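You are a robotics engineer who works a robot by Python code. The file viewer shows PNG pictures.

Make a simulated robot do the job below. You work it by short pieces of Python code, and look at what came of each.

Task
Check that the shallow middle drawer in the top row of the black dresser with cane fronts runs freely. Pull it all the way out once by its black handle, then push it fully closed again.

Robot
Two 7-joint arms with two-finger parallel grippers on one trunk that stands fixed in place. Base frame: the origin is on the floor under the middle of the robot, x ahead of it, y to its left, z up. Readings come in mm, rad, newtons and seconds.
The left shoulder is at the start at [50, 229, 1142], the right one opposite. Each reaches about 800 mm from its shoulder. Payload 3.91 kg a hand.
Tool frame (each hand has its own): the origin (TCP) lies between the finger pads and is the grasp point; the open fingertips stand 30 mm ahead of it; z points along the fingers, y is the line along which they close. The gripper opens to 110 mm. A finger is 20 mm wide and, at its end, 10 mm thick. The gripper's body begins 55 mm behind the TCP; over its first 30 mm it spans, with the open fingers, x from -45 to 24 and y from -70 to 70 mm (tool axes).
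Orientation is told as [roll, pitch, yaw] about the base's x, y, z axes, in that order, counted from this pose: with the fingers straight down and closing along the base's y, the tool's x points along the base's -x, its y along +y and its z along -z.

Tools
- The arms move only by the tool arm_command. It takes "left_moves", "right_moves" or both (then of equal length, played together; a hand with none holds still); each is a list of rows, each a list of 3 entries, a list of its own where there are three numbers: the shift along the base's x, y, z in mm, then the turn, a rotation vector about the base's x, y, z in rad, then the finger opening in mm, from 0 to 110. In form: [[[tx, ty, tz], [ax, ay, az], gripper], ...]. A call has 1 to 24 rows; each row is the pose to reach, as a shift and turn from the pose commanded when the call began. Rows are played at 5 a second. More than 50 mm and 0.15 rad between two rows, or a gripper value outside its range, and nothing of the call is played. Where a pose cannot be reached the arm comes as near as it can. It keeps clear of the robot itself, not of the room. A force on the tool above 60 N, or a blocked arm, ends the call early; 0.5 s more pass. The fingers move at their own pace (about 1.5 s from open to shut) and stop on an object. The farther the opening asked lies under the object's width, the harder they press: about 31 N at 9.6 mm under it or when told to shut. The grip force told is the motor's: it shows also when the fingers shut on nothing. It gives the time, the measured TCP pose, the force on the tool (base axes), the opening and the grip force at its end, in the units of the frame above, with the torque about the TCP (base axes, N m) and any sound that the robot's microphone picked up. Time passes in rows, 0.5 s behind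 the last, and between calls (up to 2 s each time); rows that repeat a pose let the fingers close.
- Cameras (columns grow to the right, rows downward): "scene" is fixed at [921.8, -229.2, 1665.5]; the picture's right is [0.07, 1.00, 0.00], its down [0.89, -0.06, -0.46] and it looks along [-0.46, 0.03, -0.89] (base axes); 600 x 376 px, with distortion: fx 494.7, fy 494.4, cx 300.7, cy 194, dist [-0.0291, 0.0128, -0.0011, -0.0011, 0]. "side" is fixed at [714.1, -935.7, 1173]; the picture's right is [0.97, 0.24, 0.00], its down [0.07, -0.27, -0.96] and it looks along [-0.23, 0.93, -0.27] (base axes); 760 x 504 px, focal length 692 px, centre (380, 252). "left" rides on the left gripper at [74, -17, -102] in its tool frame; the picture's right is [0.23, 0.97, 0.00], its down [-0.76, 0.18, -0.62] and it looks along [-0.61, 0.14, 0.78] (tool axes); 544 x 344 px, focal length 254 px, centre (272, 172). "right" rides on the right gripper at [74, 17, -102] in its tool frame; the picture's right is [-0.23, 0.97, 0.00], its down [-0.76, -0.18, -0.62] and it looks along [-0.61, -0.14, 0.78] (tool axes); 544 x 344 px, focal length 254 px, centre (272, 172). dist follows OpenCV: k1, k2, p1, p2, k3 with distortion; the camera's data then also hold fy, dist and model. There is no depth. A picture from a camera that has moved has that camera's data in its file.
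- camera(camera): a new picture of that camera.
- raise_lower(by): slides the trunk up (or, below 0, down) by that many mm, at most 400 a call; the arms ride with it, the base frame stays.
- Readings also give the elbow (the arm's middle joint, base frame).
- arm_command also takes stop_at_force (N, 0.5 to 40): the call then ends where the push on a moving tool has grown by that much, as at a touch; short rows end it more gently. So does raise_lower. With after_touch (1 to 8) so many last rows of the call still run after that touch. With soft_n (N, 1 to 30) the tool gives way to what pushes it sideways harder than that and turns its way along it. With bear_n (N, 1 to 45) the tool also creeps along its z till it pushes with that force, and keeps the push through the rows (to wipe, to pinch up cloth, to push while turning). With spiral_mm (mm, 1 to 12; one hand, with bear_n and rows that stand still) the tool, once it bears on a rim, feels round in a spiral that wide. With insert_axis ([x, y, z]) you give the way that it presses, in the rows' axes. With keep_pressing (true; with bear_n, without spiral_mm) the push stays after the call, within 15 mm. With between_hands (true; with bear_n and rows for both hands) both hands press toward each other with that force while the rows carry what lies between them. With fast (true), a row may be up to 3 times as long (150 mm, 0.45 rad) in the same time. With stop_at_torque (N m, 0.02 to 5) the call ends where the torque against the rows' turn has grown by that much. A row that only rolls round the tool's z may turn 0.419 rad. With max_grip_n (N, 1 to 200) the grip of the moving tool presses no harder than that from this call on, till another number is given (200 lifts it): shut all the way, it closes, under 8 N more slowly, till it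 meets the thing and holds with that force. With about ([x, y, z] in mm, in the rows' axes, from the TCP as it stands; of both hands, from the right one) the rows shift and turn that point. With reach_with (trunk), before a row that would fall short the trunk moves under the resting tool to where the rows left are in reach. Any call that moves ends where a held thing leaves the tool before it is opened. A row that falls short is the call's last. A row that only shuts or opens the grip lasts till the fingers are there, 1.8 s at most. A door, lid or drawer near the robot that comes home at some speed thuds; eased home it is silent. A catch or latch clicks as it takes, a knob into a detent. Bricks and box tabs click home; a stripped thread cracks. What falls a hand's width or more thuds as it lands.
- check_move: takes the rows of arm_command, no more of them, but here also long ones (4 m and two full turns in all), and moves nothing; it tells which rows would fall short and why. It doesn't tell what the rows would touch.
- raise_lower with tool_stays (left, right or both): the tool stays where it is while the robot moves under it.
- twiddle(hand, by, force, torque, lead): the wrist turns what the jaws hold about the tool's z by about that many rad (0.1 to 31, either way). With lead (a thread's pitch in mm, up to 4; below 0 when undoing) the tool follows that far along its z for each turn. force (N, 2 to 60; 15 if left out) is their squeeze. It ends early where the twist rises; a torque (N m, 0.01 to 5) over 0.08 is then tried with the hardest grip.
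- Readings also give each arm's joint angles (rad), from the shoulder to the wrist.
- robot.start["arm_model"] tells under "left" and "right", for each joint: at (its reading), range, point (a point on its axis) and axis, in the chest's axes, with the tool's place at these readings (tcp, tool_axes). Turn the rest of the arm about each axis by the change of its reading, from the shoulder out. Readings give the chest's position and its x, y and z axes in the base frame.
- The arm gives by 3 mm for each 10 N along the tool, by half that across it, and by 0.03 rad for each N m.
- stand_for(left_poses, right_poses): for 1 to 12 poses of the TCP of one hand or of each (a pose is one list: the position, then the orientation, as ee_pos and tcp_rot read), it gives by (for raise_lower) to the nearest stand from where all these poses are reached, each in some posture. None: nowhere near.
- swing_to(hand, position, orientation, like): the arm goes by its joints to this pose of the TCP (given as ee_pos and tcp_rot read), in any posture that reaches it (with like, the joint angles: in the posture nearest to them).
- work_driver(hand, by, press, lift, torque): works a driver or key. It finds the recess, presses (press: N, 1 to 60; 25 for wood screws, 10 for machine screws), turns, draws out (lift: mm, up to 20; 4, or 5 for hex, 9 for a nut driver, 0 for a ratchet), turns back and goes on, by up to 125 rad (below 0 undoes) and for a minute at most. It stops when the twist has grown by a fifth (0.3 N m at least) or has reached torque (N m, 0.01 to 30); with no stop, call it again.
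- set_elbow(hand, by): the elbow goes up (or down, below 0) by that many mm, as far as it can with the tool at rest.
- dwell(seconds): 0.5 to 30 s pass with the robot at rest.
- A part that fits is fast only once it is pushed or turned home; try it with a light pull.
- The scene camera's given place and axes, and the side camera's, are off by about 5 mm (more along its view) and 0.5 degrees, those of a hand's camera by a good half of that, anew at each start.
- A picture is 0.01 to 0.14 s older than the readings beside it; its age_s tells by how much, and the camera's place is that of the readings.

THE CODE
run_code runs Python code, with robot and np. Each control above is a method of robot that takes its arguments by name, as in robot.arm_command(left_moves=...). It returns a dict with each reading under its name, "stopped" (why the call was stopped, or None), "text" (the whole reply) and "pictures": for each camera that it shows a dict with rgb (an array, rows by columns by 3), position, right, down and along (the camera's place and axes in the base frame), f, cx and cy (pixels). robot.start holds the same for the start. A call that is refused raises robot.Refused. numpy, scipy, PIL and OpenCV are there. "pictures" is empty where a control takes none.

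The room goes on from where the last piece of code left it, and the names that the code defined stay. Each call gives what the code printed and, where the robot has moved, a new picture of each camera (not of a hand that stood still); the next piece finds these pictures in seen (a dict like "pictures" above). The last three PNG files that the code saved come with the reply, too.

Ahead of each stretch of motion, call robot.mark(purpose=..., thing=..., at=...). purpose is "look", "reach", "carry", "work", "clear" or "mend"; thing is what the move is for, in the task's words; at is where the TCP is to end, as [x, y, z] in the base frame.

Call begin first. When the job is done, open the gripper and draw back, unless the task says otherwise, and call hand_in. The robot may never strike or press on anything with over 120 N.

Request:
begin()

```text
The code runs in /workdir/runs/start0.
t: 0.0
left_ee_pos: [470.0, -10.8, 1084.5]
left_tcp_rot: [0.003, -0.001, 0.0]
left_ft_force: [0.8, -0.4, 0.2]
left_wrist_torque: [0.01, -0.01, -0.04]
left_gripper_width: 110.1
left_gripper_force: 0.0
left_joint angles: [1.848, 0.161, -1.529, 1.347, -1.321, 1.712, -1.93]
left_elbow: [348.1, 262.1, 1223.2]
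right_ee_pos: [424.5, -390.5, 1023.6]
right_tcp_rot: [0.0, 0.0, -0.001]
right_ft_force: [0.6, -0.1, 0.9]
right_wrist_torque: [-0.01, 0.0, 0.0]
right_gripper_width: 110.0
right_gripper_force: 0.2
right_joint angles: [1.098, 1.168, -0.735, 1.784, -1.676, 1.991, -2.623]
right_elbow: [174.4, -509.3, 1095.6]
trunk travel left (down, up): [-362.0, 141.0]
chest position: [0.7, -1.0, 1141.9]
chest axes: [[1.0, -0.0004, 0.0], [0.0004, 1.0, 0.0], [0.0, 0.0, 1.0]]
at 0 s; pictures: scene, right, left, side
```

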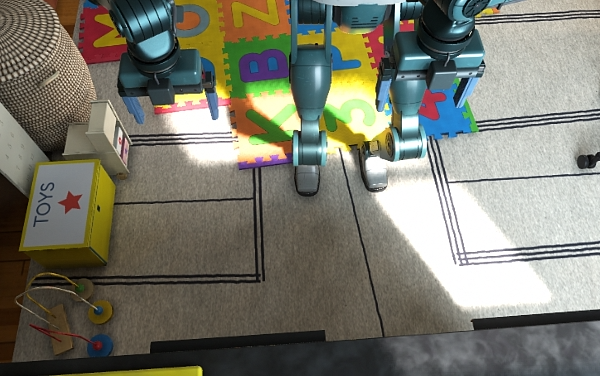

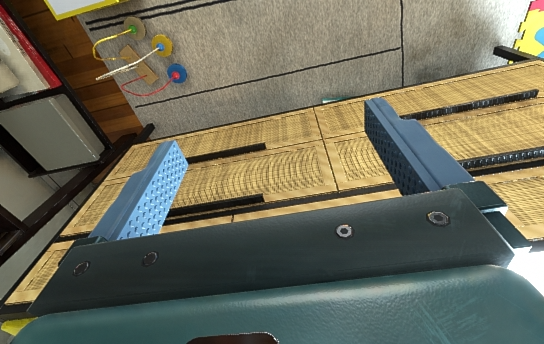

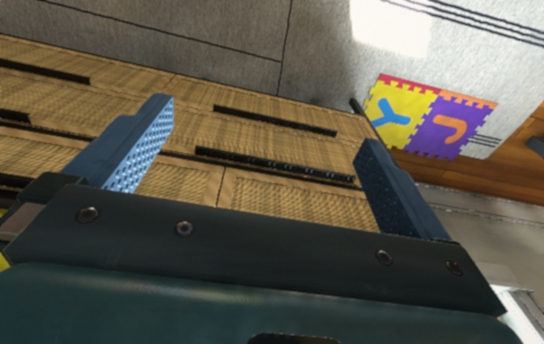

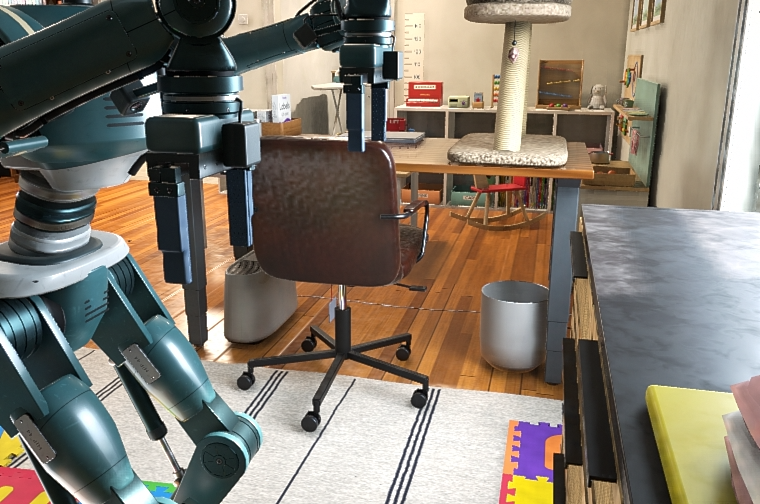

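```python
from PIL import Image
import cv2
S=robot.start
print(S.keys())
for k,p in S['pictures'].items():
    print(k,{a:b for a,b in p.items() if a!='rgb'})
print(S['arm_model'])
def save(p,name,s=2,box=None,rot=False):
    im=Image.fromarray(p['rgb'])
    if box: im=im.crop(box)
    im=im.resize((int(im.width*s),int(im.height*s)),Image.LANCZOS)
    if rot: im=im.rotate(180)
    im.save(name)
P0=S['pictures']
save(P0['scene'],'a.png',2.5)
save(P0['right'],'b.png',3)
save(P0['left'],'c.png',3)
```

```text
dict_keys(['stopped', 'text', 't', 'left_ee_pos', 'left_tcp_rot', 'left_ft_force', 'left_wrist_torque', 'left_gripper_width', 'left_gripper_force', 'left_joint angles', 'left_elbow', 'right_ee_pos', 'right_tcp_rot', 'right_ft_force', 'right_wrist_torque', 'right_gripper_width', 'right_gripper_force', 'right_joint angles', 'right_elbow', 'trunk travel left (down, up)', 'chest position', 'chest axes', 'pictures', 'arm_model'])
scene {'position': array([ 921.8, -229.2, 1665.5]), 'right': array([0.0724, 0.9974, 0.    ]), 'down': array([ 0.8867, -0.0643, -0.4579]), 'along': array([-0.4567,  0.0331, -0.889 ]), 'f': 494.7, 'cx': 300.7, 'cy': 194.0, 'fy': 494.4, 'dist': array([-0.0291,  0.0128, -0.0011, -0.0011,  0.    ]), 'model': 'radial', 'age_s': 0.072}
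right {'position': array([ 352.3, -372.6, 1127.1]), 'right': array([ 2.288e-01,  9.735e-01, -2.000e-04]), 'down': array([ 0.7616, -0.1789,  0.6229]), 'along': array([ 0.6063, -0.1426, -0.7824]), 'f': 253.9, 'cx': 272.0, 'cy': 172.0, 'age_s': 0.018}
left {'position': array([ 396.5,  -28.2, 1188. ]), 'right': array([-0.2256,  0.9742, -0.    ]), 'down': array([0.7619, 0.1765, 0.6232]), 'along': array([ 0.6071,  0.1406, -0.782 ]), 'f': 253.9, 'cx': 272.0, 'cy': 172.0, 'age_s': 0.046}
side {'position': array([ 714.1, -935.7, 1173. ]), 'right': array([0.971 , 0.2392, 0.    ]), 'down': array([ 0.0653, -0.2652, -0.962 ]), 'along': array([-0.2301,  0.9341, -0.2731]), 'f': 692.4, 'cx': 380.0, 'cy': 252.0, 'age_s': 0.081}
{'left': {'at': [1.84761, 0.16022, -1.52926, 1.34792, -1.32104, 1.71252, -1.93068], 'range': [[-1.15192, 2.96706], [-0.40143, 2.56563], [-2.56563, 2.56563], [0.03491, 2.51327], [-2.86234, 2.86234], [-2.00713, 2.00713], [-3.00197, 3.00197]], 'point': [[50.0, 164.6, 0.0], [50.0, 229.0, 0.0], [138.3, 243.8, 25.1], [347.2, 258.7, 85.3], [398.6, 177.2, 103.7], [469.6, -11.8, 132.5], [469.6, -11.8, 77.5]], 'axis': [[0.0, -1.0, 0.0], [-0.2732, 0.0, 0.9619], [-0.9496, -0.1595, -0.2697], [0.2794, -0.041, -0.9593], [-0.3484, 0.9267, -0.1411], [0.936, 0.3519, -0.0001], [0.0001, -0.0001, 1.0]], 'slides': [False, False, False, False, False, False, False], 'tcp': [469.6, -11.8, -57.5], 'tool_axes': [[-1.0, 0.0004, 0.0001], [0.0004, 1.0, 0.0001], [-0.0001, 0.0001, -1.0]]}, 'right': {'at': [1.09694, 1.16763, -0.73461, 1.7839, -1.67499, 1.9916, -2.62358], 'range': [[-1.15192, 2.96706], [-0.40143, 2.56563], [-2.56563, 2.56563], [0.03491, 2.51327], [-2.86234, 2.86234], [-2.00713, 2.00713], [-3.00197, 3.00197]], 'point': [[50.0, -164.6, 0.0], [50.0, -229.0, 0.0], [82.5, -314.5, -16.7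], [176.0, -508.9, -47.9], [262.7, -482.4, -10.6], [424.5, -390.2, 72.7], [424.5, -390.3, 17.7]], 'axis': [[0.0, -1.0, 0.0], [-0.4563, 0.0, -0.8898], [0.3492, -0.9198, -0.1791], [-0.3016, -0.2912, 0.9079], [0.7932, 0.4517, 0.4084], [-0.4948, 0.869, -0.0001], [-0.0001, -0.0002, -1.0]], 'slides': [False, False, False, False, False, False, False], 'tcp': [424.5, -390.3, -117.3], 'tool_axes': [[-1.0, 0.0004, 0.0001], [0.0004, 1.0, -0.0002], [-0.0001, -0.0002, -1.0]]}}
at 0 s; pictures: a.png, b.png, c.png
```

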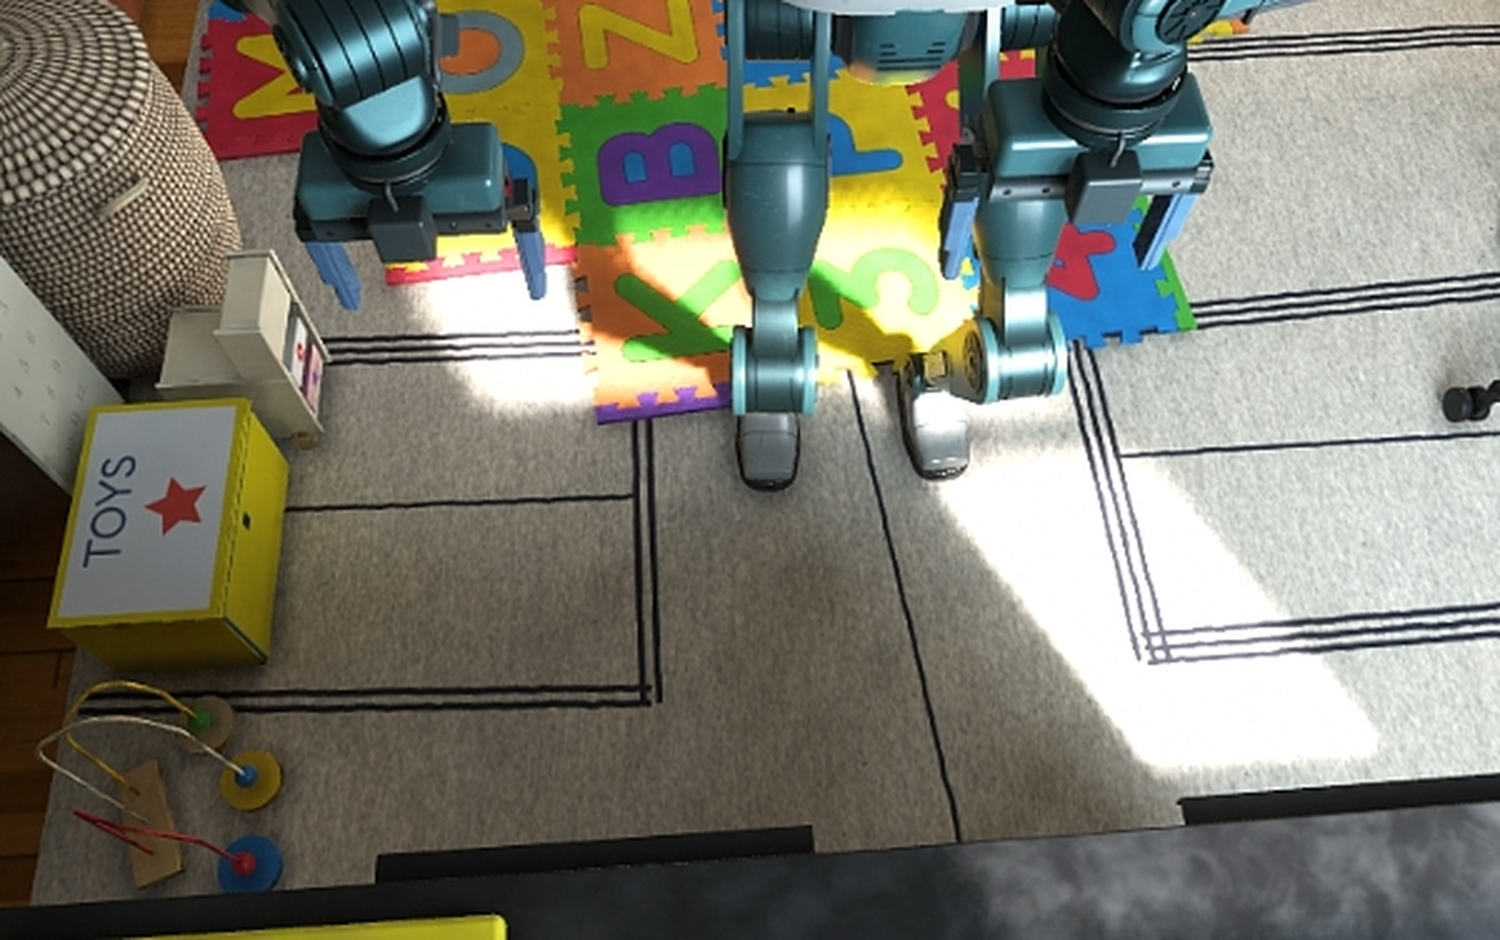

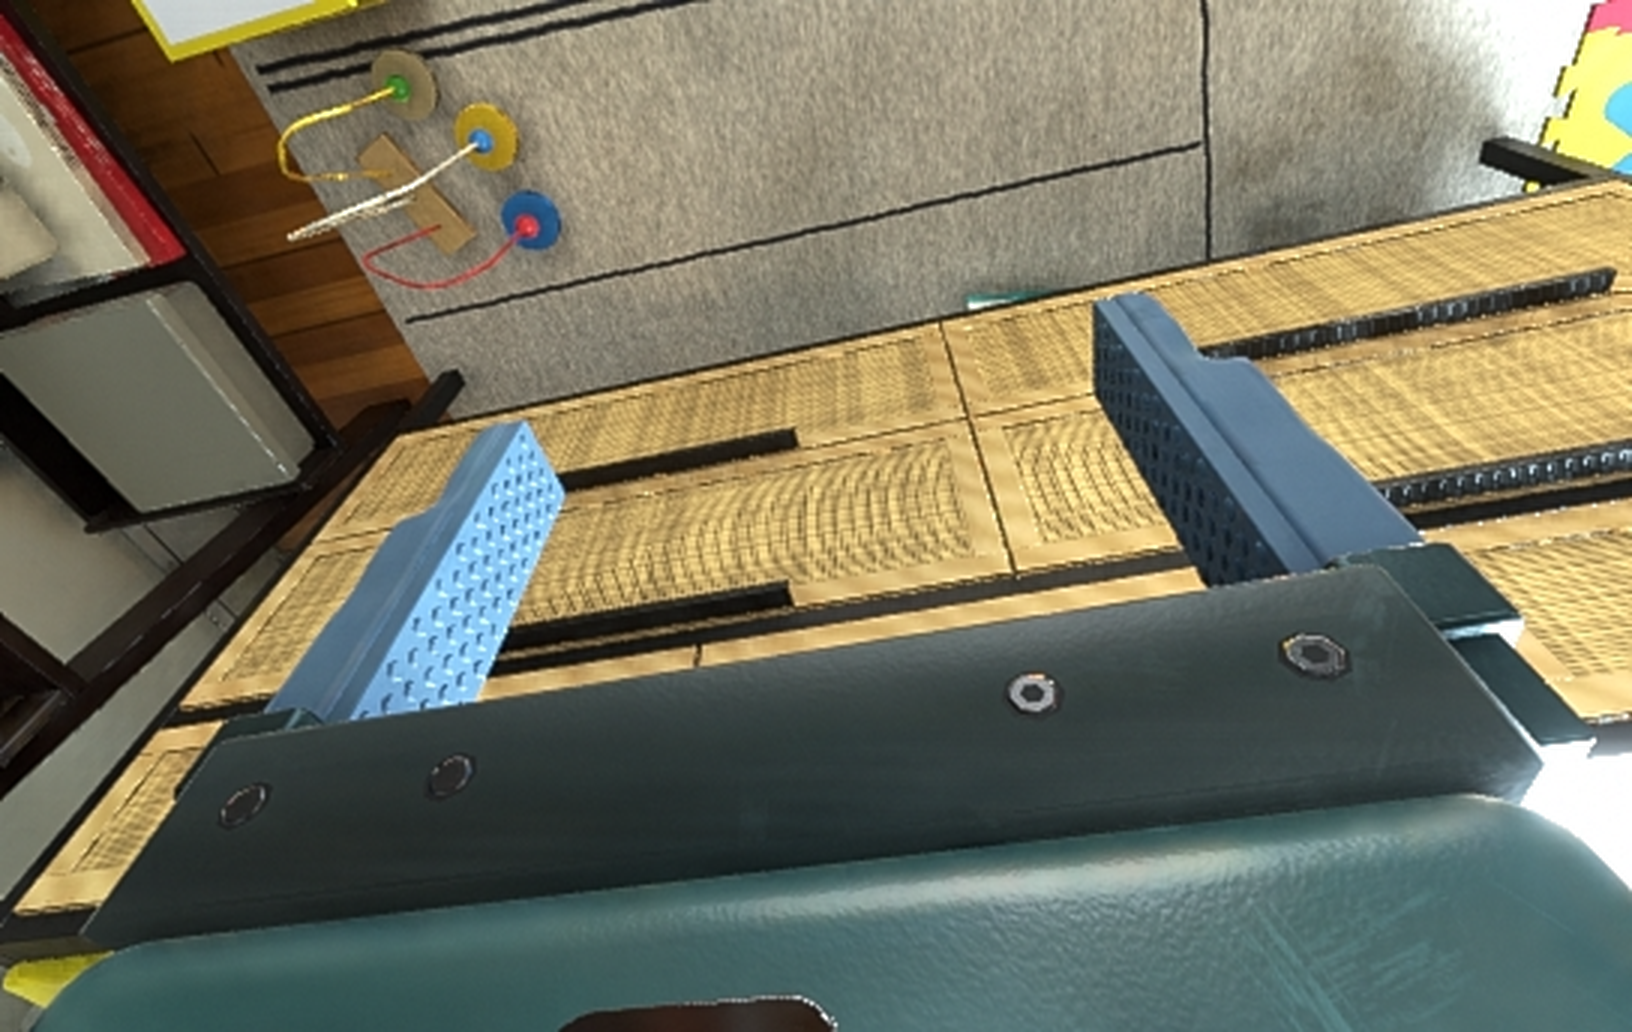

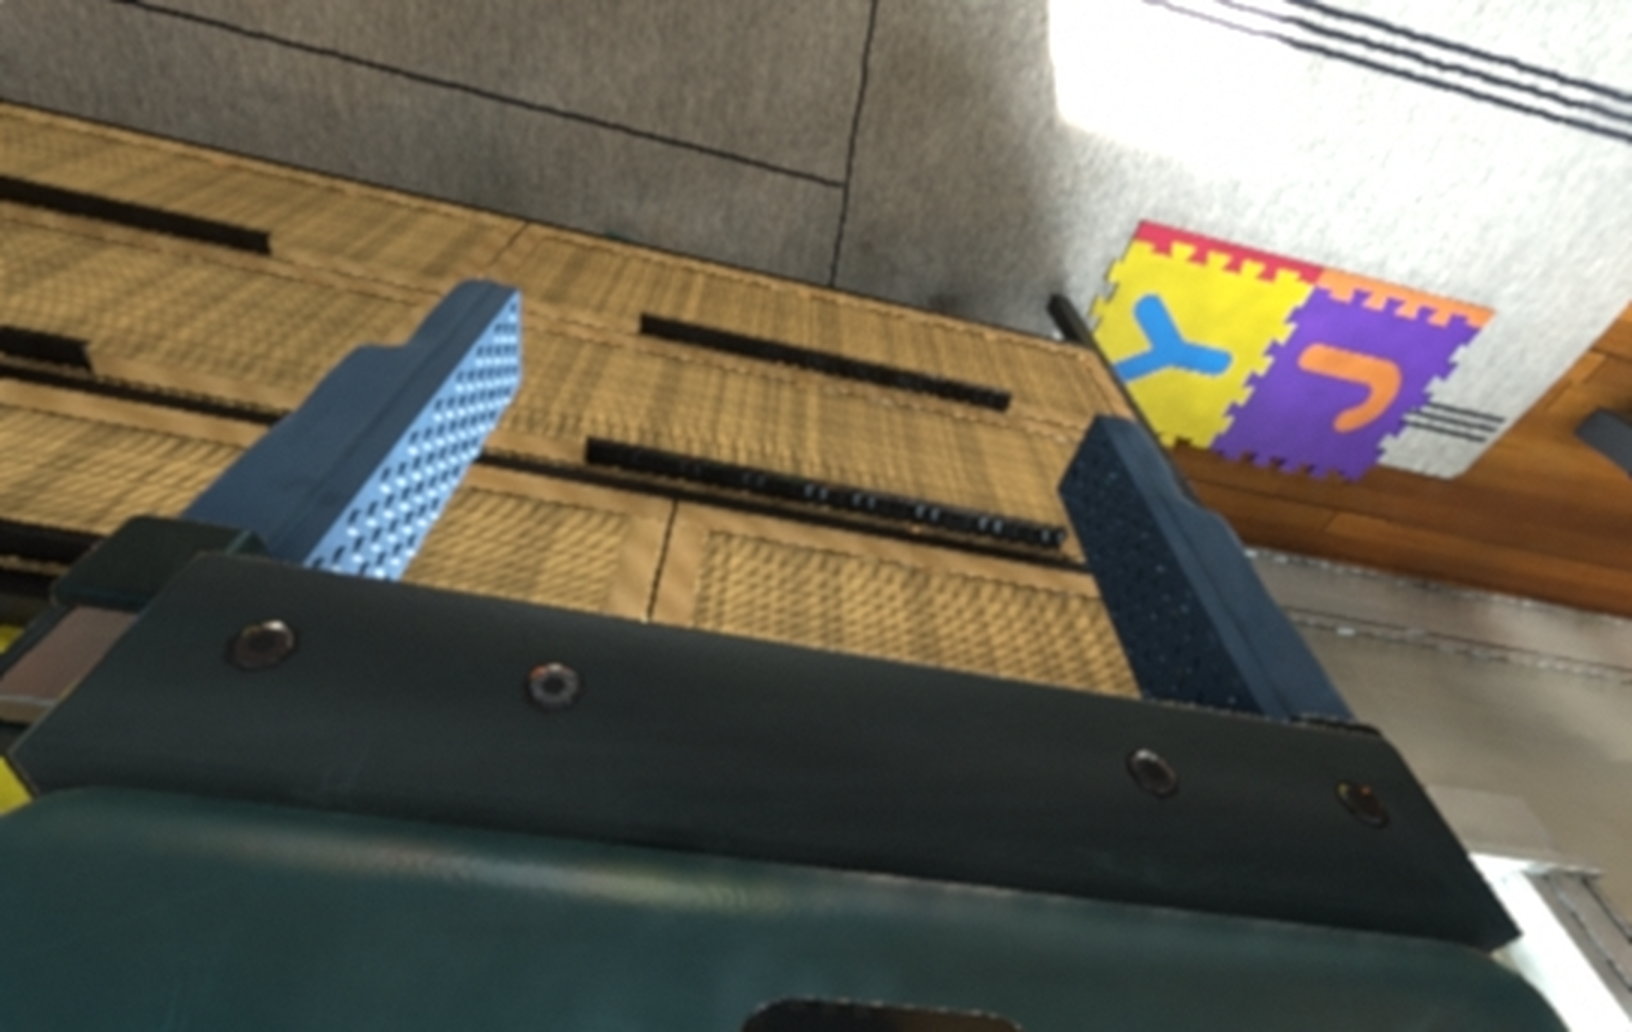

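```python
def saveg(p,name,s,box,g=0.6):
    a=(255*(p['rgb']/255.)**g).astype(np.uint8)
    im=Image.fromarray(a).crop(box); im=im.resize((int(im.width*s),int(im.height*s)),Image.BICUBIC); im.save(name)
saveg(P0['side'],'a.png',7,(530,320,680,504))
saveg(P0['side'],'b.png',7,(530,190,680,350))
saveg(P0['scene'],'c.png',4,(130,290,600,376))
```

```text
at 0 s; pictures: a.png, b.png, c.png
```

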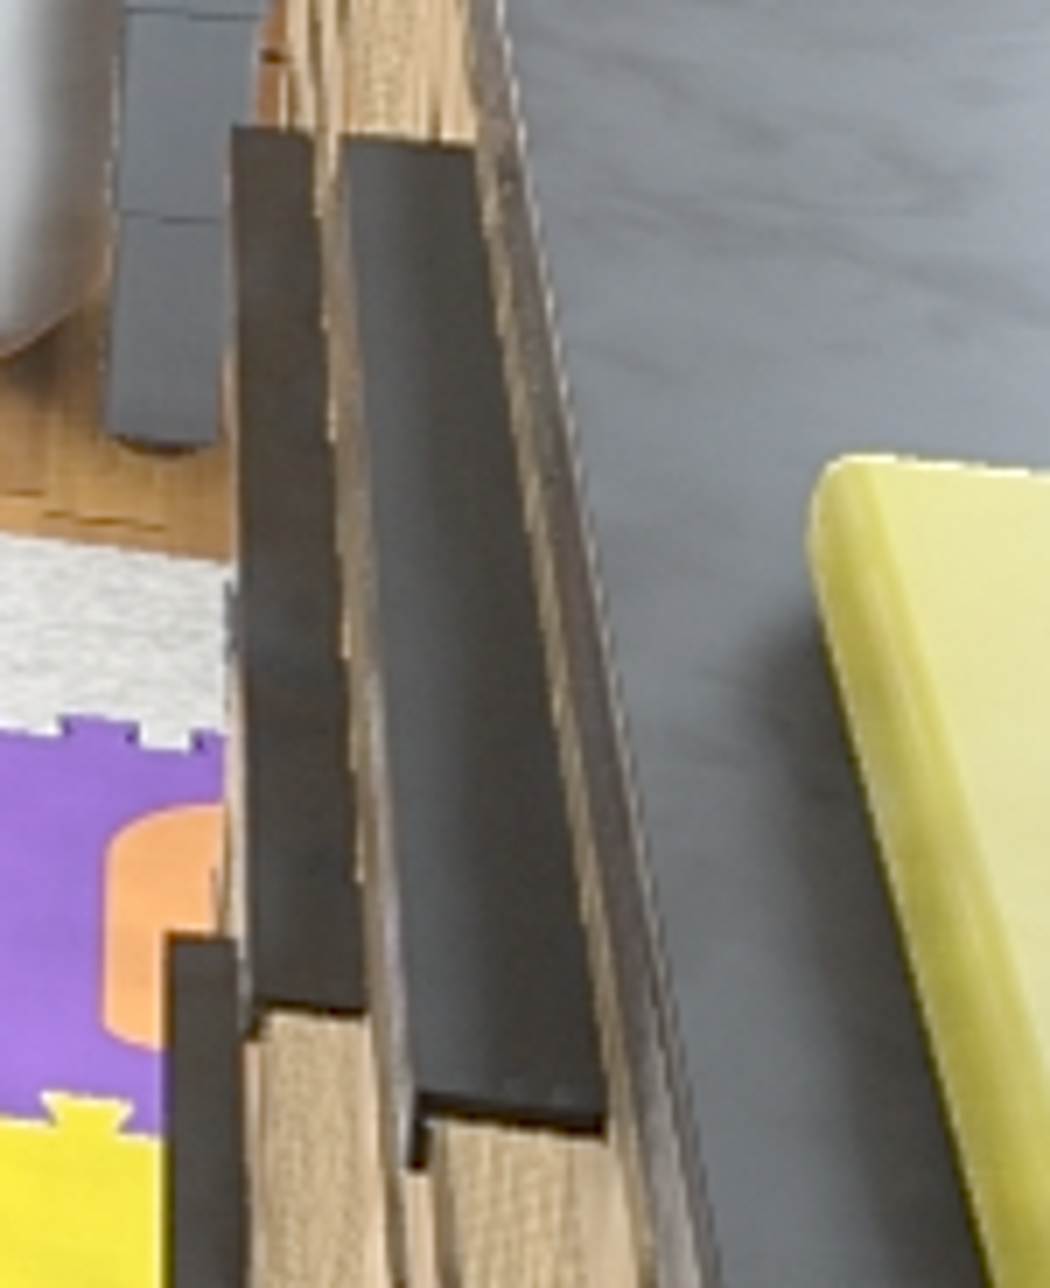

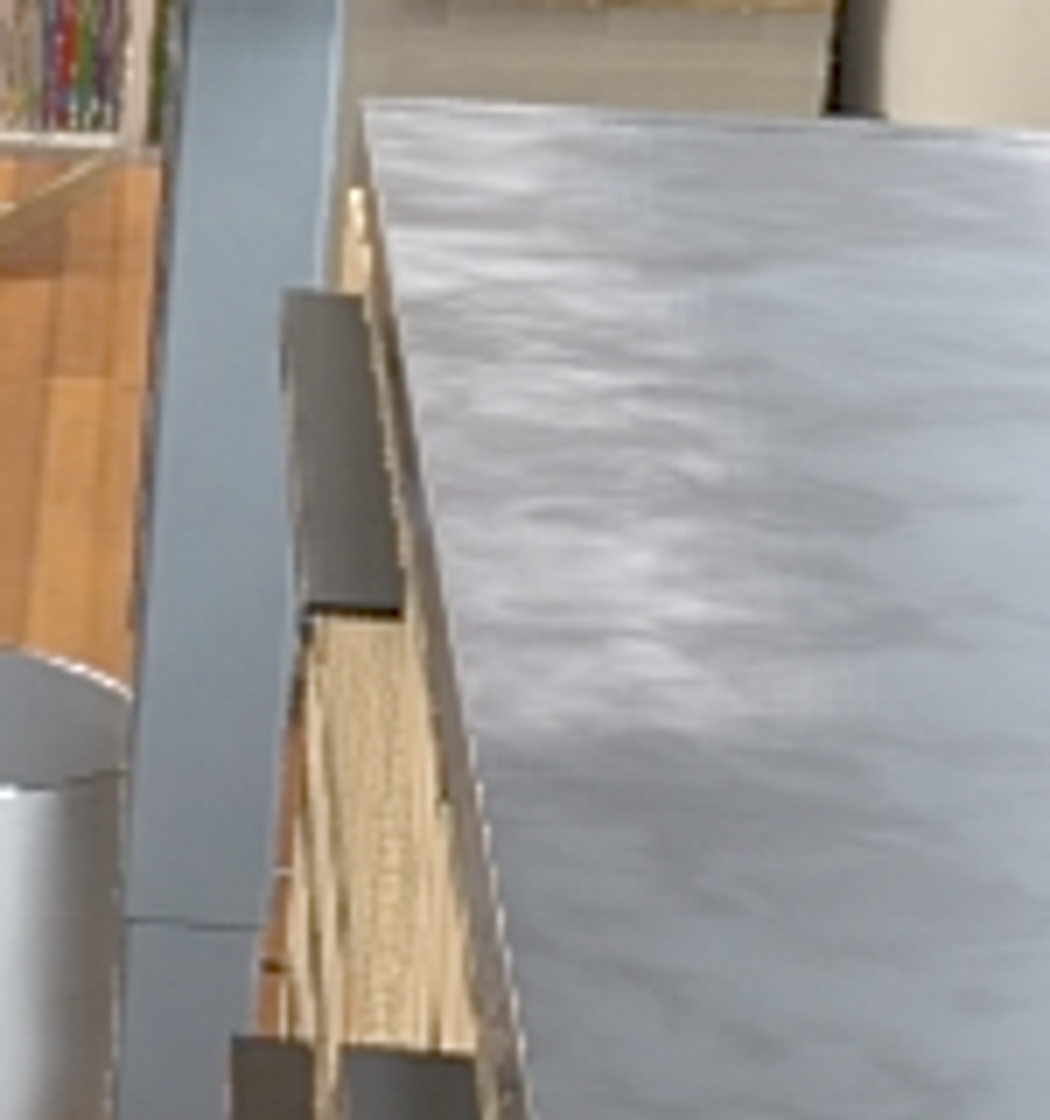

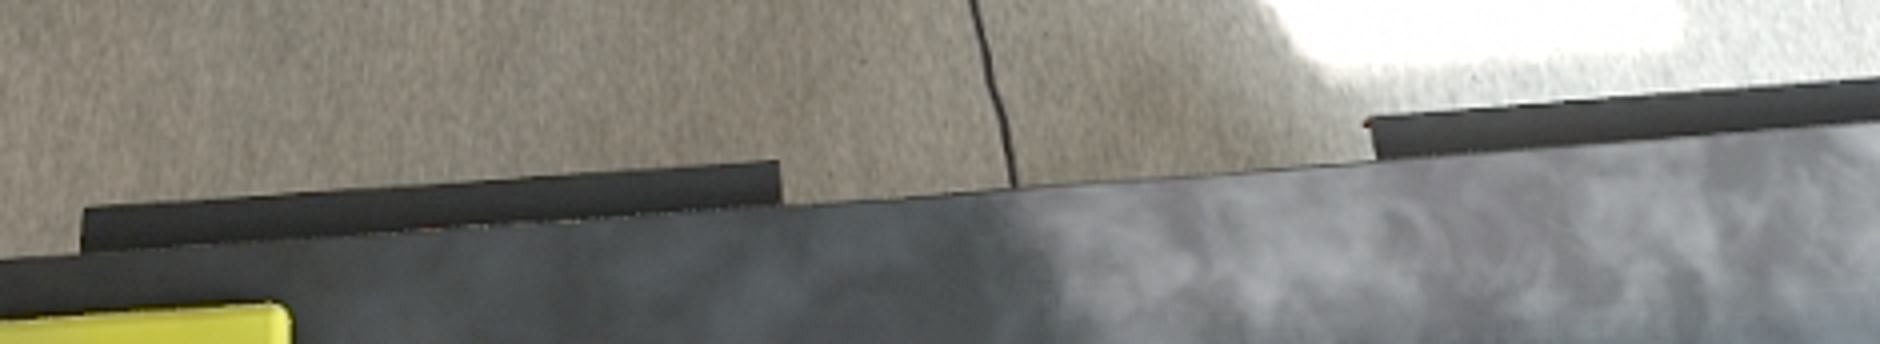

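```python
def ray(p,u,v):
    if 'dist' in p:
        K=np.array([[p['f'],0,p['cx']],[0,p['fy'],p['cy']],[0,0,1]])
        x,y=cv2.undistortPoints(np.array([[[u,v]]],float),K,np.array(p['dist']))[0,0]
    else:
        x,y=(u-p['cx'])/p['f'],(v-p['cy'])/p['f']
    d=np.array(p['along'])+x*np.array(p['right'])+y*np.array(p['down'])
    return np.array(p['position'],float),d/np.linalg.norm(d)
def tri(*rs):
    A=np.zeros((3,3));b=np.zeros(3)
    for o,d in rs:
        M=np.eye(3)-np.outer(d,d);A+=M;b+=M@o
    X=np.linalg.solve(A,b)
    return X.round(1),[round(float(np.linalg.norm(np.cross(X-o,d))),1) for o,d in rs]
def proj(p,X):
    d=np.array(X,float)-p['position'];z=d@p['along'];x=d@p['right']/z;y=d@p['down']/z
    if 'dist' in p:
        k1,k2,p1,p2,k3=p['dist'];r=x*x+y*y;s=1+k1*r+k2*r*r
        x,y=x*s+2*p1*x*y+p2*(r+2*x*x),y*s+p1*(r+2*y*y)+2*p2*x*y
    return np.array([p['cx']+p['f']*x,p['cy']+p.get('fy',p['f'])*y])
def hit(r,ax,val):
    o,d=r;return (o+d*(val-o[ax])/d[ax]).round(1)
sc,sd=P0['scene'],P0['side']
print('mid far front',tri(ray(sc,130+778/4,290+160/4),ray(sd,530+342/7,320+138/7)))
print('mid near front',tri(ray(sc,130+85/4,290+209/4),ray(sd,530+417/7,320+1095/7)))
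print('left near front',tri(ray(sc,130+1370/4,290+117/4),ray(sd,530+305/7,190+603/7)))
for z in (820,830,840,850):
    print(z,'mid root far',hit(ray(sd,530+475/7,320+148/7),2,z),'near',hit(ray(sd,530+605/7,320+1110/7),2,z))
for z in (850,860,870,880,890):
    print(z,'top edge',hit(ray(sd,530+362/7,190+100/7),2,z),hit(ray(sd,530+720/7,320+1280/7),2,z),hit(ray(sc,130+1015/4,290+188/4),2,z),hit(ray(sc,130,290+261/4),2,z))
```

```text
mid far front (array([ 758. , -179.2,  864.9]), [0.6, 0.6])
mid near front (array([ 758.1, -453.9,  867. ]), [0.5, 0.5])
left near front (array([758.2,  61.9, 864.5]), [0.2, 0.2])
820 mid root far [788.6 -68.5 820. ] near [ 787.9 -377.9  820. ]
830 mid root far [786.5 -93.  830. ] near [ 785.8 -393.7  830. ]
840 mid root far [ 784.4 -117.6  840. ] near [ 783.7 -409.5  840. ]
850 mid root far [ 782.3 -142.2  850. ] near [ 781.6 -425.3  850. ]
850 top edge [789.5 660.6 850. ] [ 791.1 -454.9  850. ] [772.7 -83.4 850. ] [ 772.2 -491.2  850. ]
860 top edge [787.2 611.2 860. ] [ 788.7 -469.8  860. ] [774.5 -85.2 860. ] [ 774. -488.  860.]
870 top edge [784.8 561.8 870. ] [ 786.3 -484.7  870. ] [776.4 -87.  870. ] [ 775.9 -484.8  870. ]
880 top edge [782.5 512.3 880. ] [ 783.9 -499.5  880. ] [778.2 -88.8 880. ] [ 777.7 -481.6  880. ]
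890 top edge [780.2 462.9 890. ] [ 781.5 -514.4  890. ] [780.  -90.6 890. ] [ 779.5 -478.4  890. ]
at 0 s; pictures: none, as the robot has not moved
```

```python
from scipy.spatial.transform import Rotation as Rot
print('lip bottom',hit(ray(sd,530+412/7,320+1170/7),1,-453.9),'lip back',hit(ray(sd,530+430/7,320+1168/7),1,-453.9),'plate under',hit(ray(sd,530+603/7,320+1137/7),1,-453.9),hit(ray(sd,530+605/7,320+1110/7),1,-453.9))
p0=np.array(S['right_ee_pos'])
for sgn in (1,-1):
    R=Rot.from_rotvec([sgn*np.pi/2,0,0])*Rot.from_rotvec([0,-np.pi/2,0])
    rv=R.as_rotvec().tolist()
    print(sgn,R.as_euler('xyz'))
    rows=[[(np.array([x,-316.5,861])-p0).tolist(),rv,45] for x in (680,746,650,550,450,400,350)]
    r=robot.check_move(right_moves=rows);print(r['text'])
    print(robot.stand_for(right_poses=[[x,-316.5,861]+R.as_euler('xyz').tolist() for x in (750,650,550,450,380)])['text'])
```

```text
lip bottom [ 758.8 -453.9  857.6] lip back [ 760.6 -453.9  858.1] plate under [ 777.9 -453.9  864.8] [ 777.8 -453.9  868.1]
1 [ 1.57079633  0.         -1.57079633]
every row is in reach
by: -100.0
-1 [-1.57079633  0.          1.57079633]
right hand would fall short: row 1, 2, 3, 4, 5, 6, 7 (row 1: joint 5 at its end (1 is at the shoulder); short by 115.0 mm and 0.768 rad; another posture of the arm reaches the last pose; with reach_with the robot looks for a place from which the rows are in reach)
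by: -100.0
at 0 s; pictures: scene, side
```

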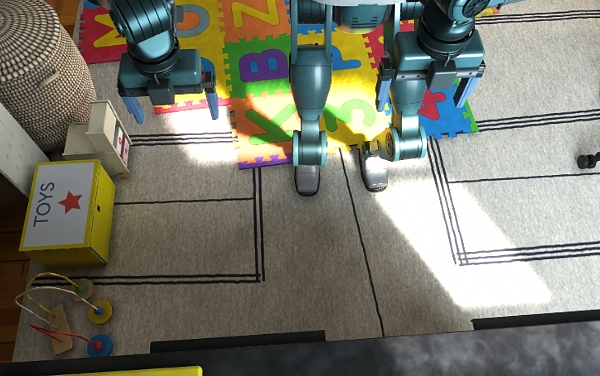

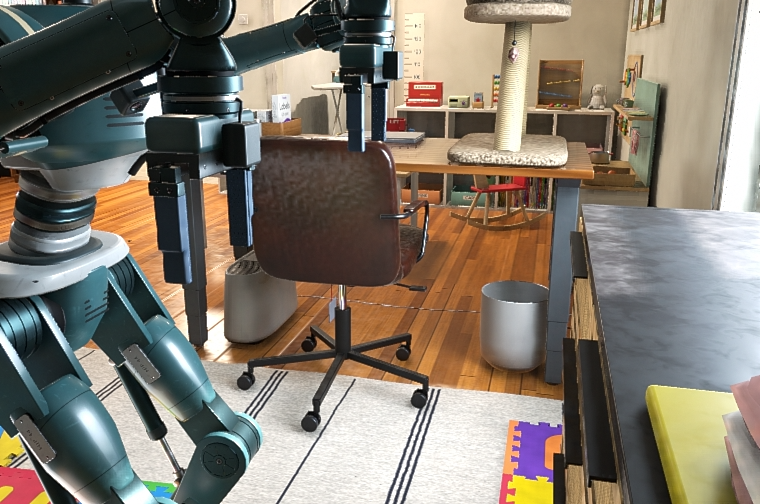

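```python
Rg=Rot.from_rotvec([np.pi/2,0,0])*Rot.from_rotvec([0,-np.pi/2,0]); rv=Rg.as_rotvec()
rows=[[(np.array([x,-316.5,862])-p0).tolist(),rv.tolist(),45] for x in (690,746,755,765,775,790)]
print(robot.check_move(right_moves=rows)['text'])
pre=np.array([700,-316.5,862.])
def ease(n,a=0.22):
    t=(np.arange(n*50)+.5)/(n*50); v=np.minimum(1,np.minimum(t,1-t)/a); s=np.cumsum(v); s/=s[-1]; return s[49::50]
ss=ease(20)
app=[[((pre-p0)*s).tolist(),(rv*s).tolist(),float(110-68*s)] for s in ss]
print(np.diff(ss).max()*np.linalg.norm(rv))
print(robot.check_move(right_moves=app+[[(np.array([x,-316.5,862])-p0).tolist(),rv.tolist(),42] for x in (746,550,380,746)])['text'])
```

```text
right hand would fall short: row 6 (row 6: the arm is stretched; short by 12.0 mm and 0.0 rad; the last pose is in reach with the trunk moved by -50.0 mm; with reach_with the robot looks for a place from which the rows are in reach)
0.13425609630725616
every row is in reach
at 0 s; pictures: scene, side
```

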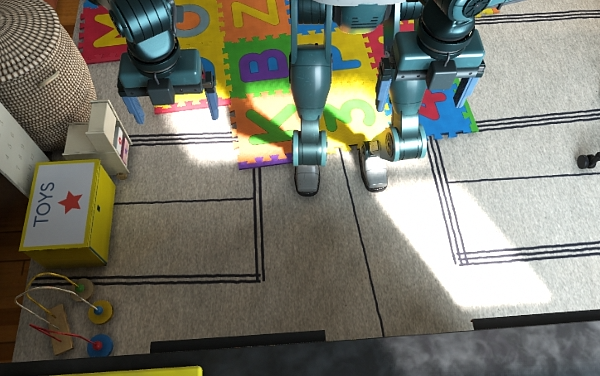

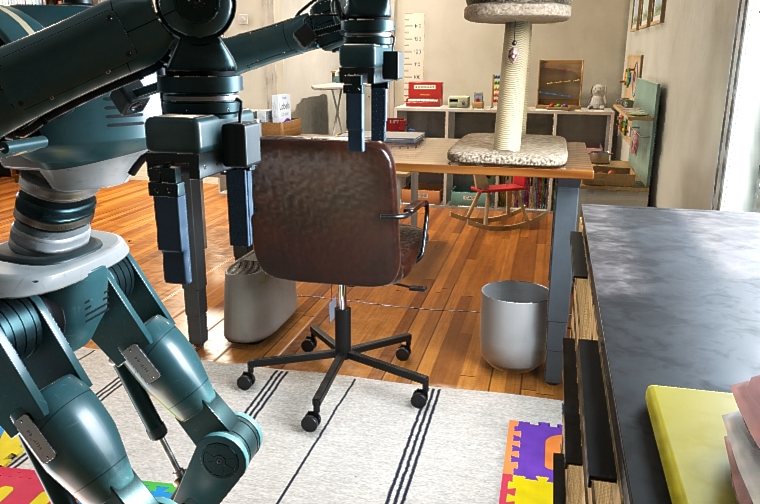

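```python
print('lower divide',hit(ray(P0['right'],1015/3,572/3),0,779),'top divides',hit(ray(P0['right'],698/3,655/3),0,779),hit(ray(P0['left'],675/3,503/3),0,779),'right end',hit(ray(P0['right'],20/3,912/3),0,779))
robot.mark(purpose="reach",thing="black handle of the top middle drawer",at=[745,-316.5,862])
r=robot.arm_command(right_moves=app)
print(r['text'])
P1=r['pictures']
saveg(P1['right'],'a.png',3,(0,0,544,344),0.7)
saveg(P1['side'],'b.png',5,(400,290,680,504),0.7)
saveg(P1['scene'],'c.png',5,(130,200,400,376),0.7)
```

```text
lower divide [ 779.  -314.3  691.8] top divides [ 779.  -568.6  725.1] [779.  -53.9 711.2] right end [  779.  -1073.2   870.8]
t: 4.4
left_ee_pos: [470.1, -10.7, 1084.5]
left_tcp_rot: [0.003, -0.001, 0.0]
left_ft_force: [0.8, 0.3, 1.1]
left_wrist_torque: [0.0, 0.02, -0.01]
left_gripper_width: 110.1
left_gripper_force: 0.0
left_joint angles: [1.848, 0.159, -1.529, 1.347, -1.321, 1.714, -1.932]
left_elbow: [348.1, 262.1, 1223.2]
right_ee_pos: [700.8, -315.9, 862.6]
right_tcp_rot: [1.571, 0.002, -1.571]
right_ft_force: [-0.1, -0.1, -0.8]
right_wrist_torque: [-0.01, 0.03, 0.01]
right_gripper_width: 42.0
right_gripper_force: 0.0
right_joint angles: [0.501, 0.283, -0.168, 1.072, -2.608, -0.026, -1.777]
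right_elbow: [211.1, -311.2, 889.0]
right joints allow a turn about the tool's z of: [5.585, -1.396]
trunk travel left (down, up): [-362.0, 141.0]
chest position: [0.8, -1.0, 1141.5]
chest axes: [[1.0, 0.0, -0.0001], [0.0, 1.0, 0.0], [0.0001, 0.0, 1.0]]
Traceback (most recent call last):
  File "code6", line 7, in <module>
    saveg(P1['right'],'a.png',3,(0,0,544,344),0.7)
          ~~^^^^^^^^^
KeyError: 'right'
at 4 s; pictures: scene, right, side
```

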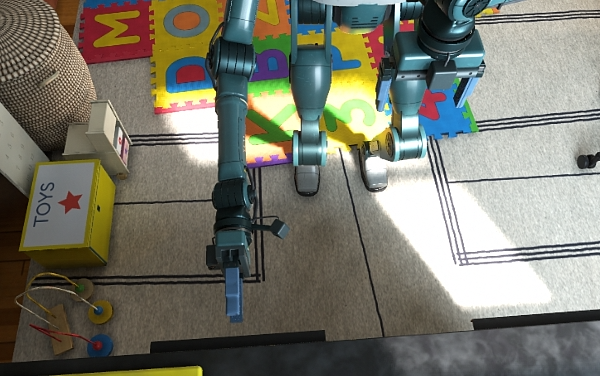

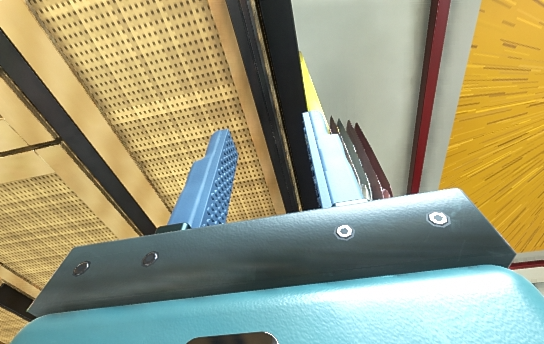

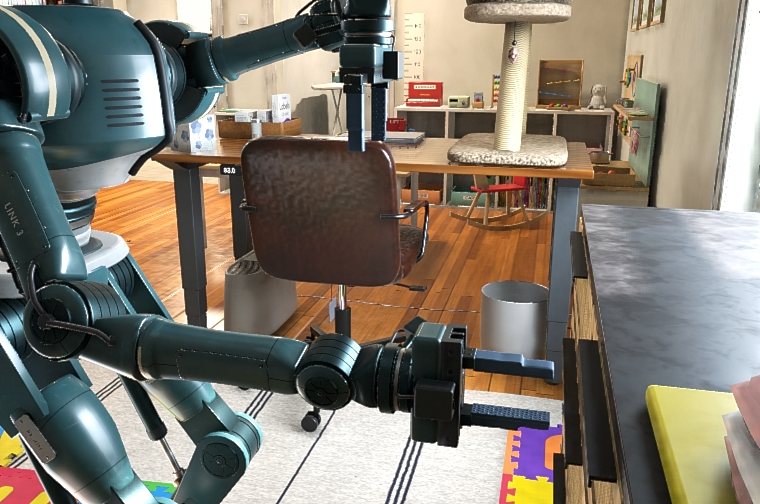

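```python
P1=dict(seen)
saveg(P1['right'],'a.png',5,(170,0,400,230),0.55)
saveg(P1['side'],'b.png',7,(480,320,650,504),0.7)
saveg(P1['scene'],'c.png',7,(130,260,350,376),0.7)
print({a:b for a,b in P1['right'].items() if a!='rgb'})
T=np.array(r['right_ee_pos'])
for dy in(-10,10):
  for dz in (31,21,-21,-31):
    X=T+[30,dy,dz]
    print(dy,dz,((proj(P1['right'],X)-[170,0])*5).round(),((proj(sd,X)-[480,320])*7).round(),((proj(sc,X)-[130,260])*7).round())
```

```text
{'position': array([ 598.3, -241.8,  880.6]), 'right': array([ 0.0012, -0.2298,  0.9732]), 'down': array([-0.6219, -0.7624, -0.1793]), 'along': array([ 0.7832, -0.605 , -0.1438]), 'f': 253.9, 'cx': 272.0, 'cy': 172.0, 'age_s': 0.017}
-10 31 [777. 689.] [523. 340.] [700. 391.]
-10 21 [694. 705.] [518. 409.] [706. 401.]
-10 -21 [364. 771.] [497. 692.] [728. 443.]
-10 -31 [289. 785.] [492. 758.] [733. 452.]
10 31 [759. 536.] [524. 278.] [790. 384.]
10 21 [669. 556.] [519. 346.] [794. 395.]
10 -21 [312. 633.] [498. 622.] [813. 437.]
10 -31 [232. 650.] [493. 686.] [817. 446.]
at 4 s; pictures: a.png, b.png, c.png
```

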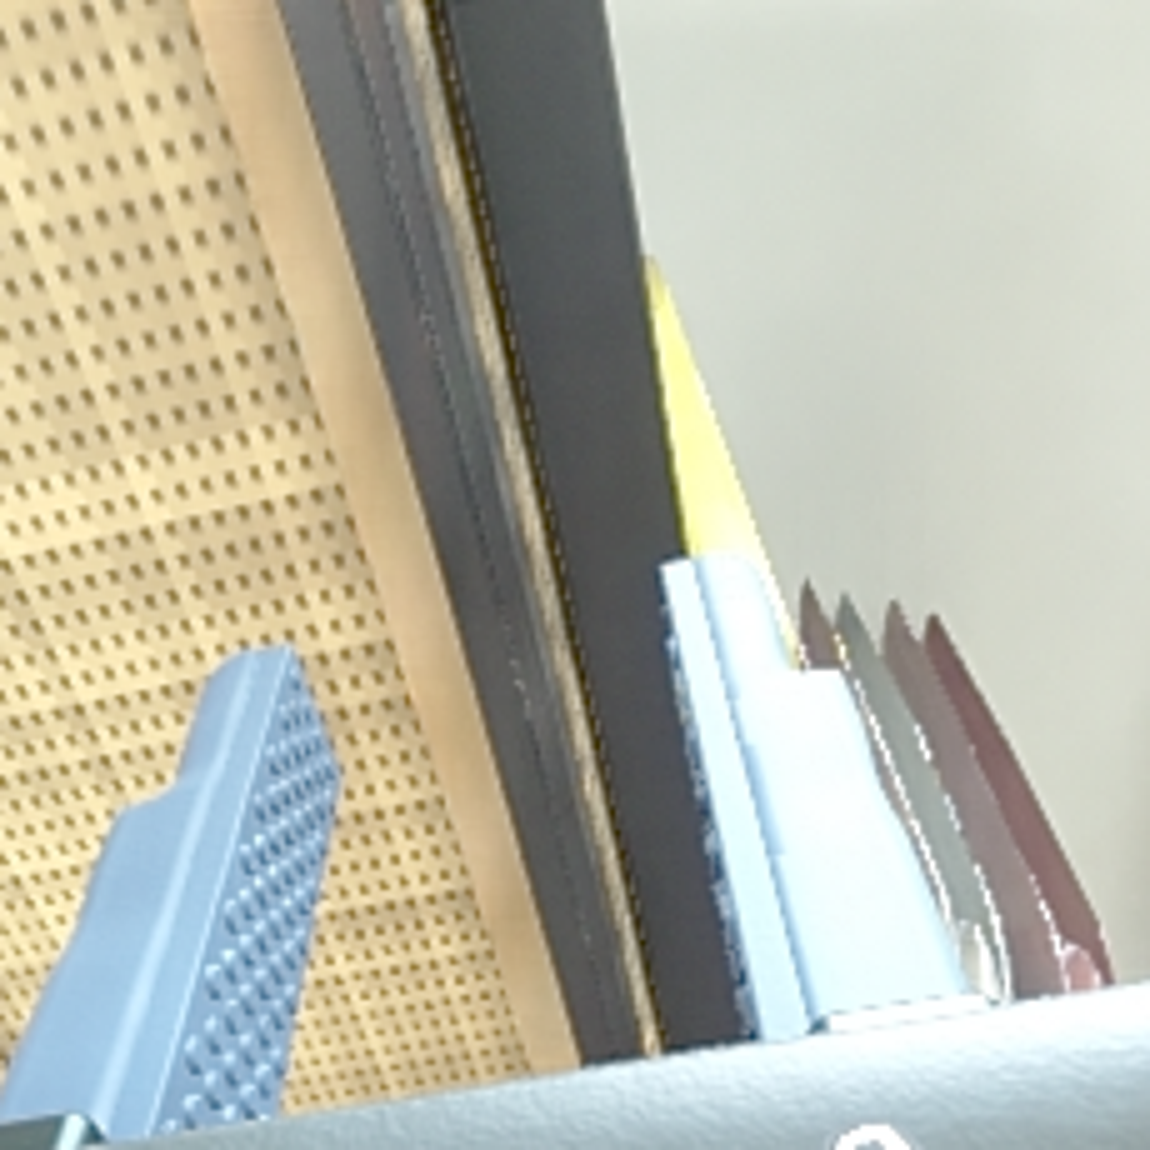

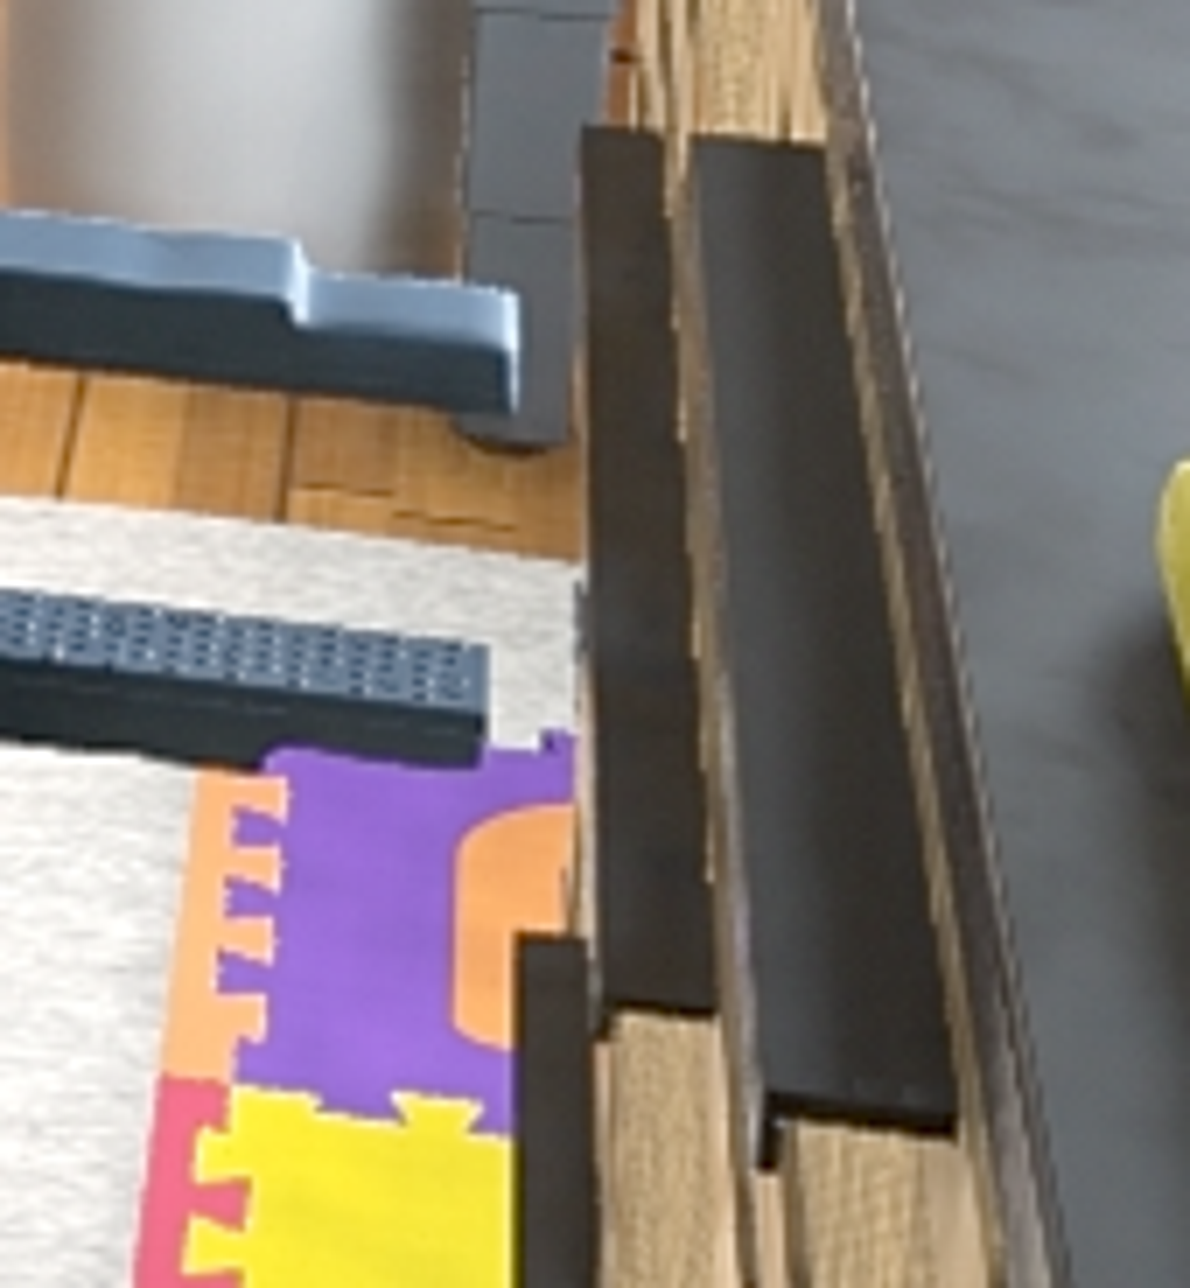

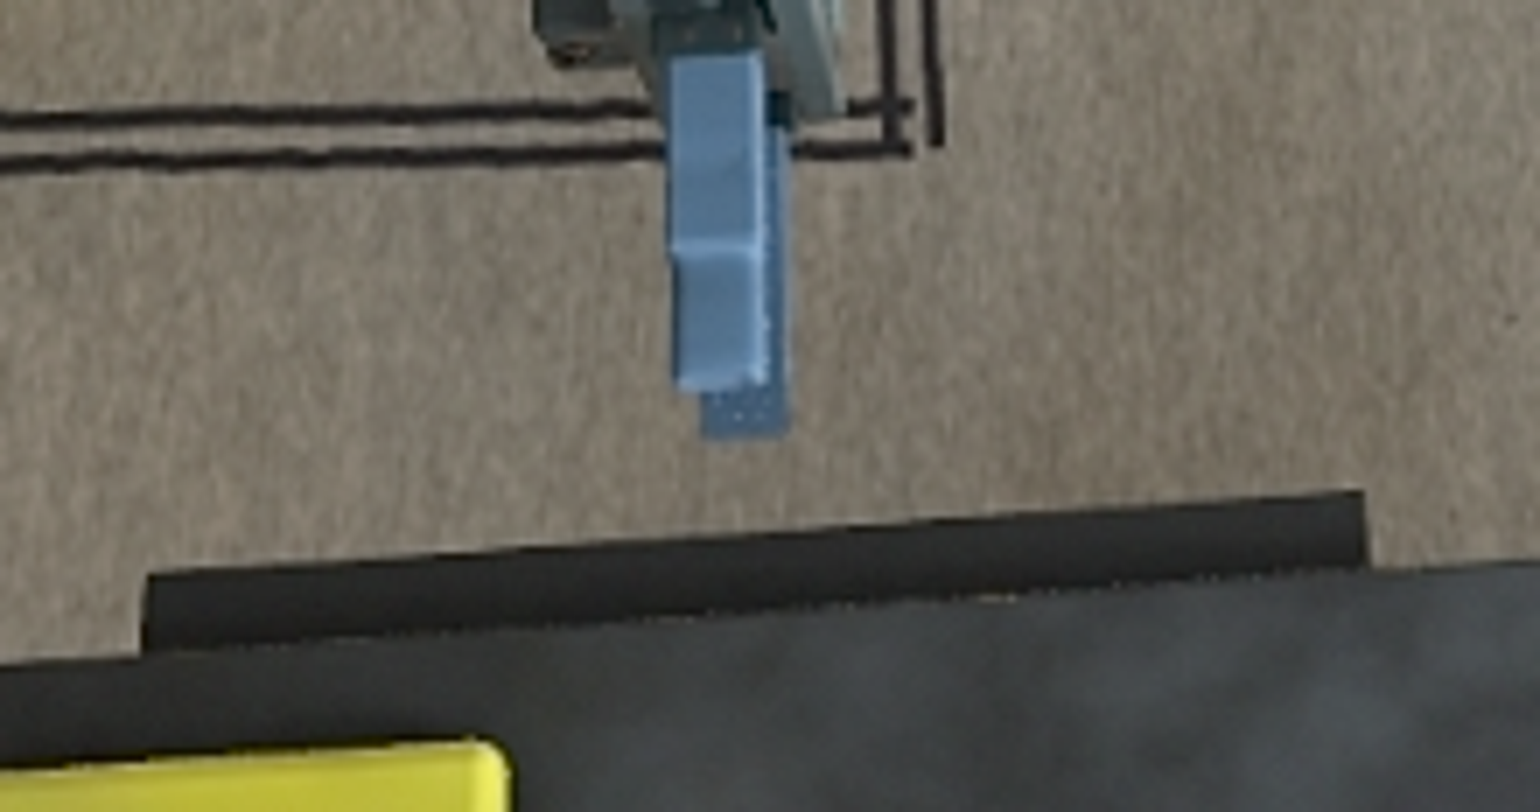

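```python
h=P1['right']
for nm,pts in (('lip bottom',[(278,0),(440,570),(582,1065)]),('lip top',[(345,0),(520,680),(620,1060)])):
    print(nm,[hit(ray(h,170+(u+14)/5,(v-10)/5),0,759) for u,v in pts])
print('root',[hit(ray(h,170+(u+14)/5,(v-10)/5),0,779) for u,v in [(397,0),(530,500),(642,1055)]])
so=np.array([24,2])/7; do=np.array([7,-10])/7
print(tri(ray(sc,*(np.array([130+778/4,290+160/4])+so)),ray(sd,*(np.array([530+342/7,320+138/7])+do))))
print(tri(ray(sc,*(np.array([130+85/4,290+209/4])+so)),ray(sd,*(np.array([530+417/7,320+1095/7])+do))))
```

```text
lip bottom [array([ 759. , -247.5,  855.6]), array([ 759. , -313.4,  855.7]), array([ 759. , -414.2,  856. ])]
lip top [array([ 759. , -249.1,  862.4]), array([ 759. , -332.6,  862.5]), array([ 759. , -414.4,  863. ])]
root [array([ 779. , -251.5,  866.1]), array([ 779. , -314.7,  868.3]), array([ 779. , -435.5,  865.5])]
(array([ 759.1, -173.8,  864.6]), [0.9, 0.9])
(array([ 758.8, -448.9,  865.3]), [0.8, 0.8])
at 4 s; pictures: none, as the robot has not moved
```

```python
def show(r):
    print({k:r[k] for k in r if k.startswith('right_') or k in('t','stopped')})
    for l in r['text'].splitlines():
        if not l.startswith(('left_','right_','t:','chest axes','trunk travel')): print('  ',l)
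robot.mark(purpose="reach",thing="black handle of the top middle drawer",at=[745,-312,860.4])
d=np.array([44,4,-2.2])
rows=[[(d*s).tolist(),[0,0,0],float(42-14*s)] for s in ease(6,0.35)]+[[d.tolist(),[0,0,0],0]]
r=robot.arm_command(right_moves=rows); show(r)
```

```text
{'stopped': None, 't': 6.7, 'right_ee_pos': [742.9, -313.5, 860.3], 'right_tcp_rot': [1.574, 0.001, -1.566], 'right_ft_force': [-0.4, 0.9, 0.3], 'right_wrist_torque': [-0.09, 0.0, 0.01], 'right_gripper_width': 10.7, 'right_gripper_force': 30.8, 'right_joint angles': [0.728, 0.307, -0.421, 0.737, -2.456, -0.19, -1.747], 'right_elbow': [261.3, -313.6, 929.3]}
   right joints allow a turn about the tool's z of: [5.061, -1.396]
   chest position: [0.7, -1.0, 1141.7]
at 7 s; pictures: scene, right, side
```

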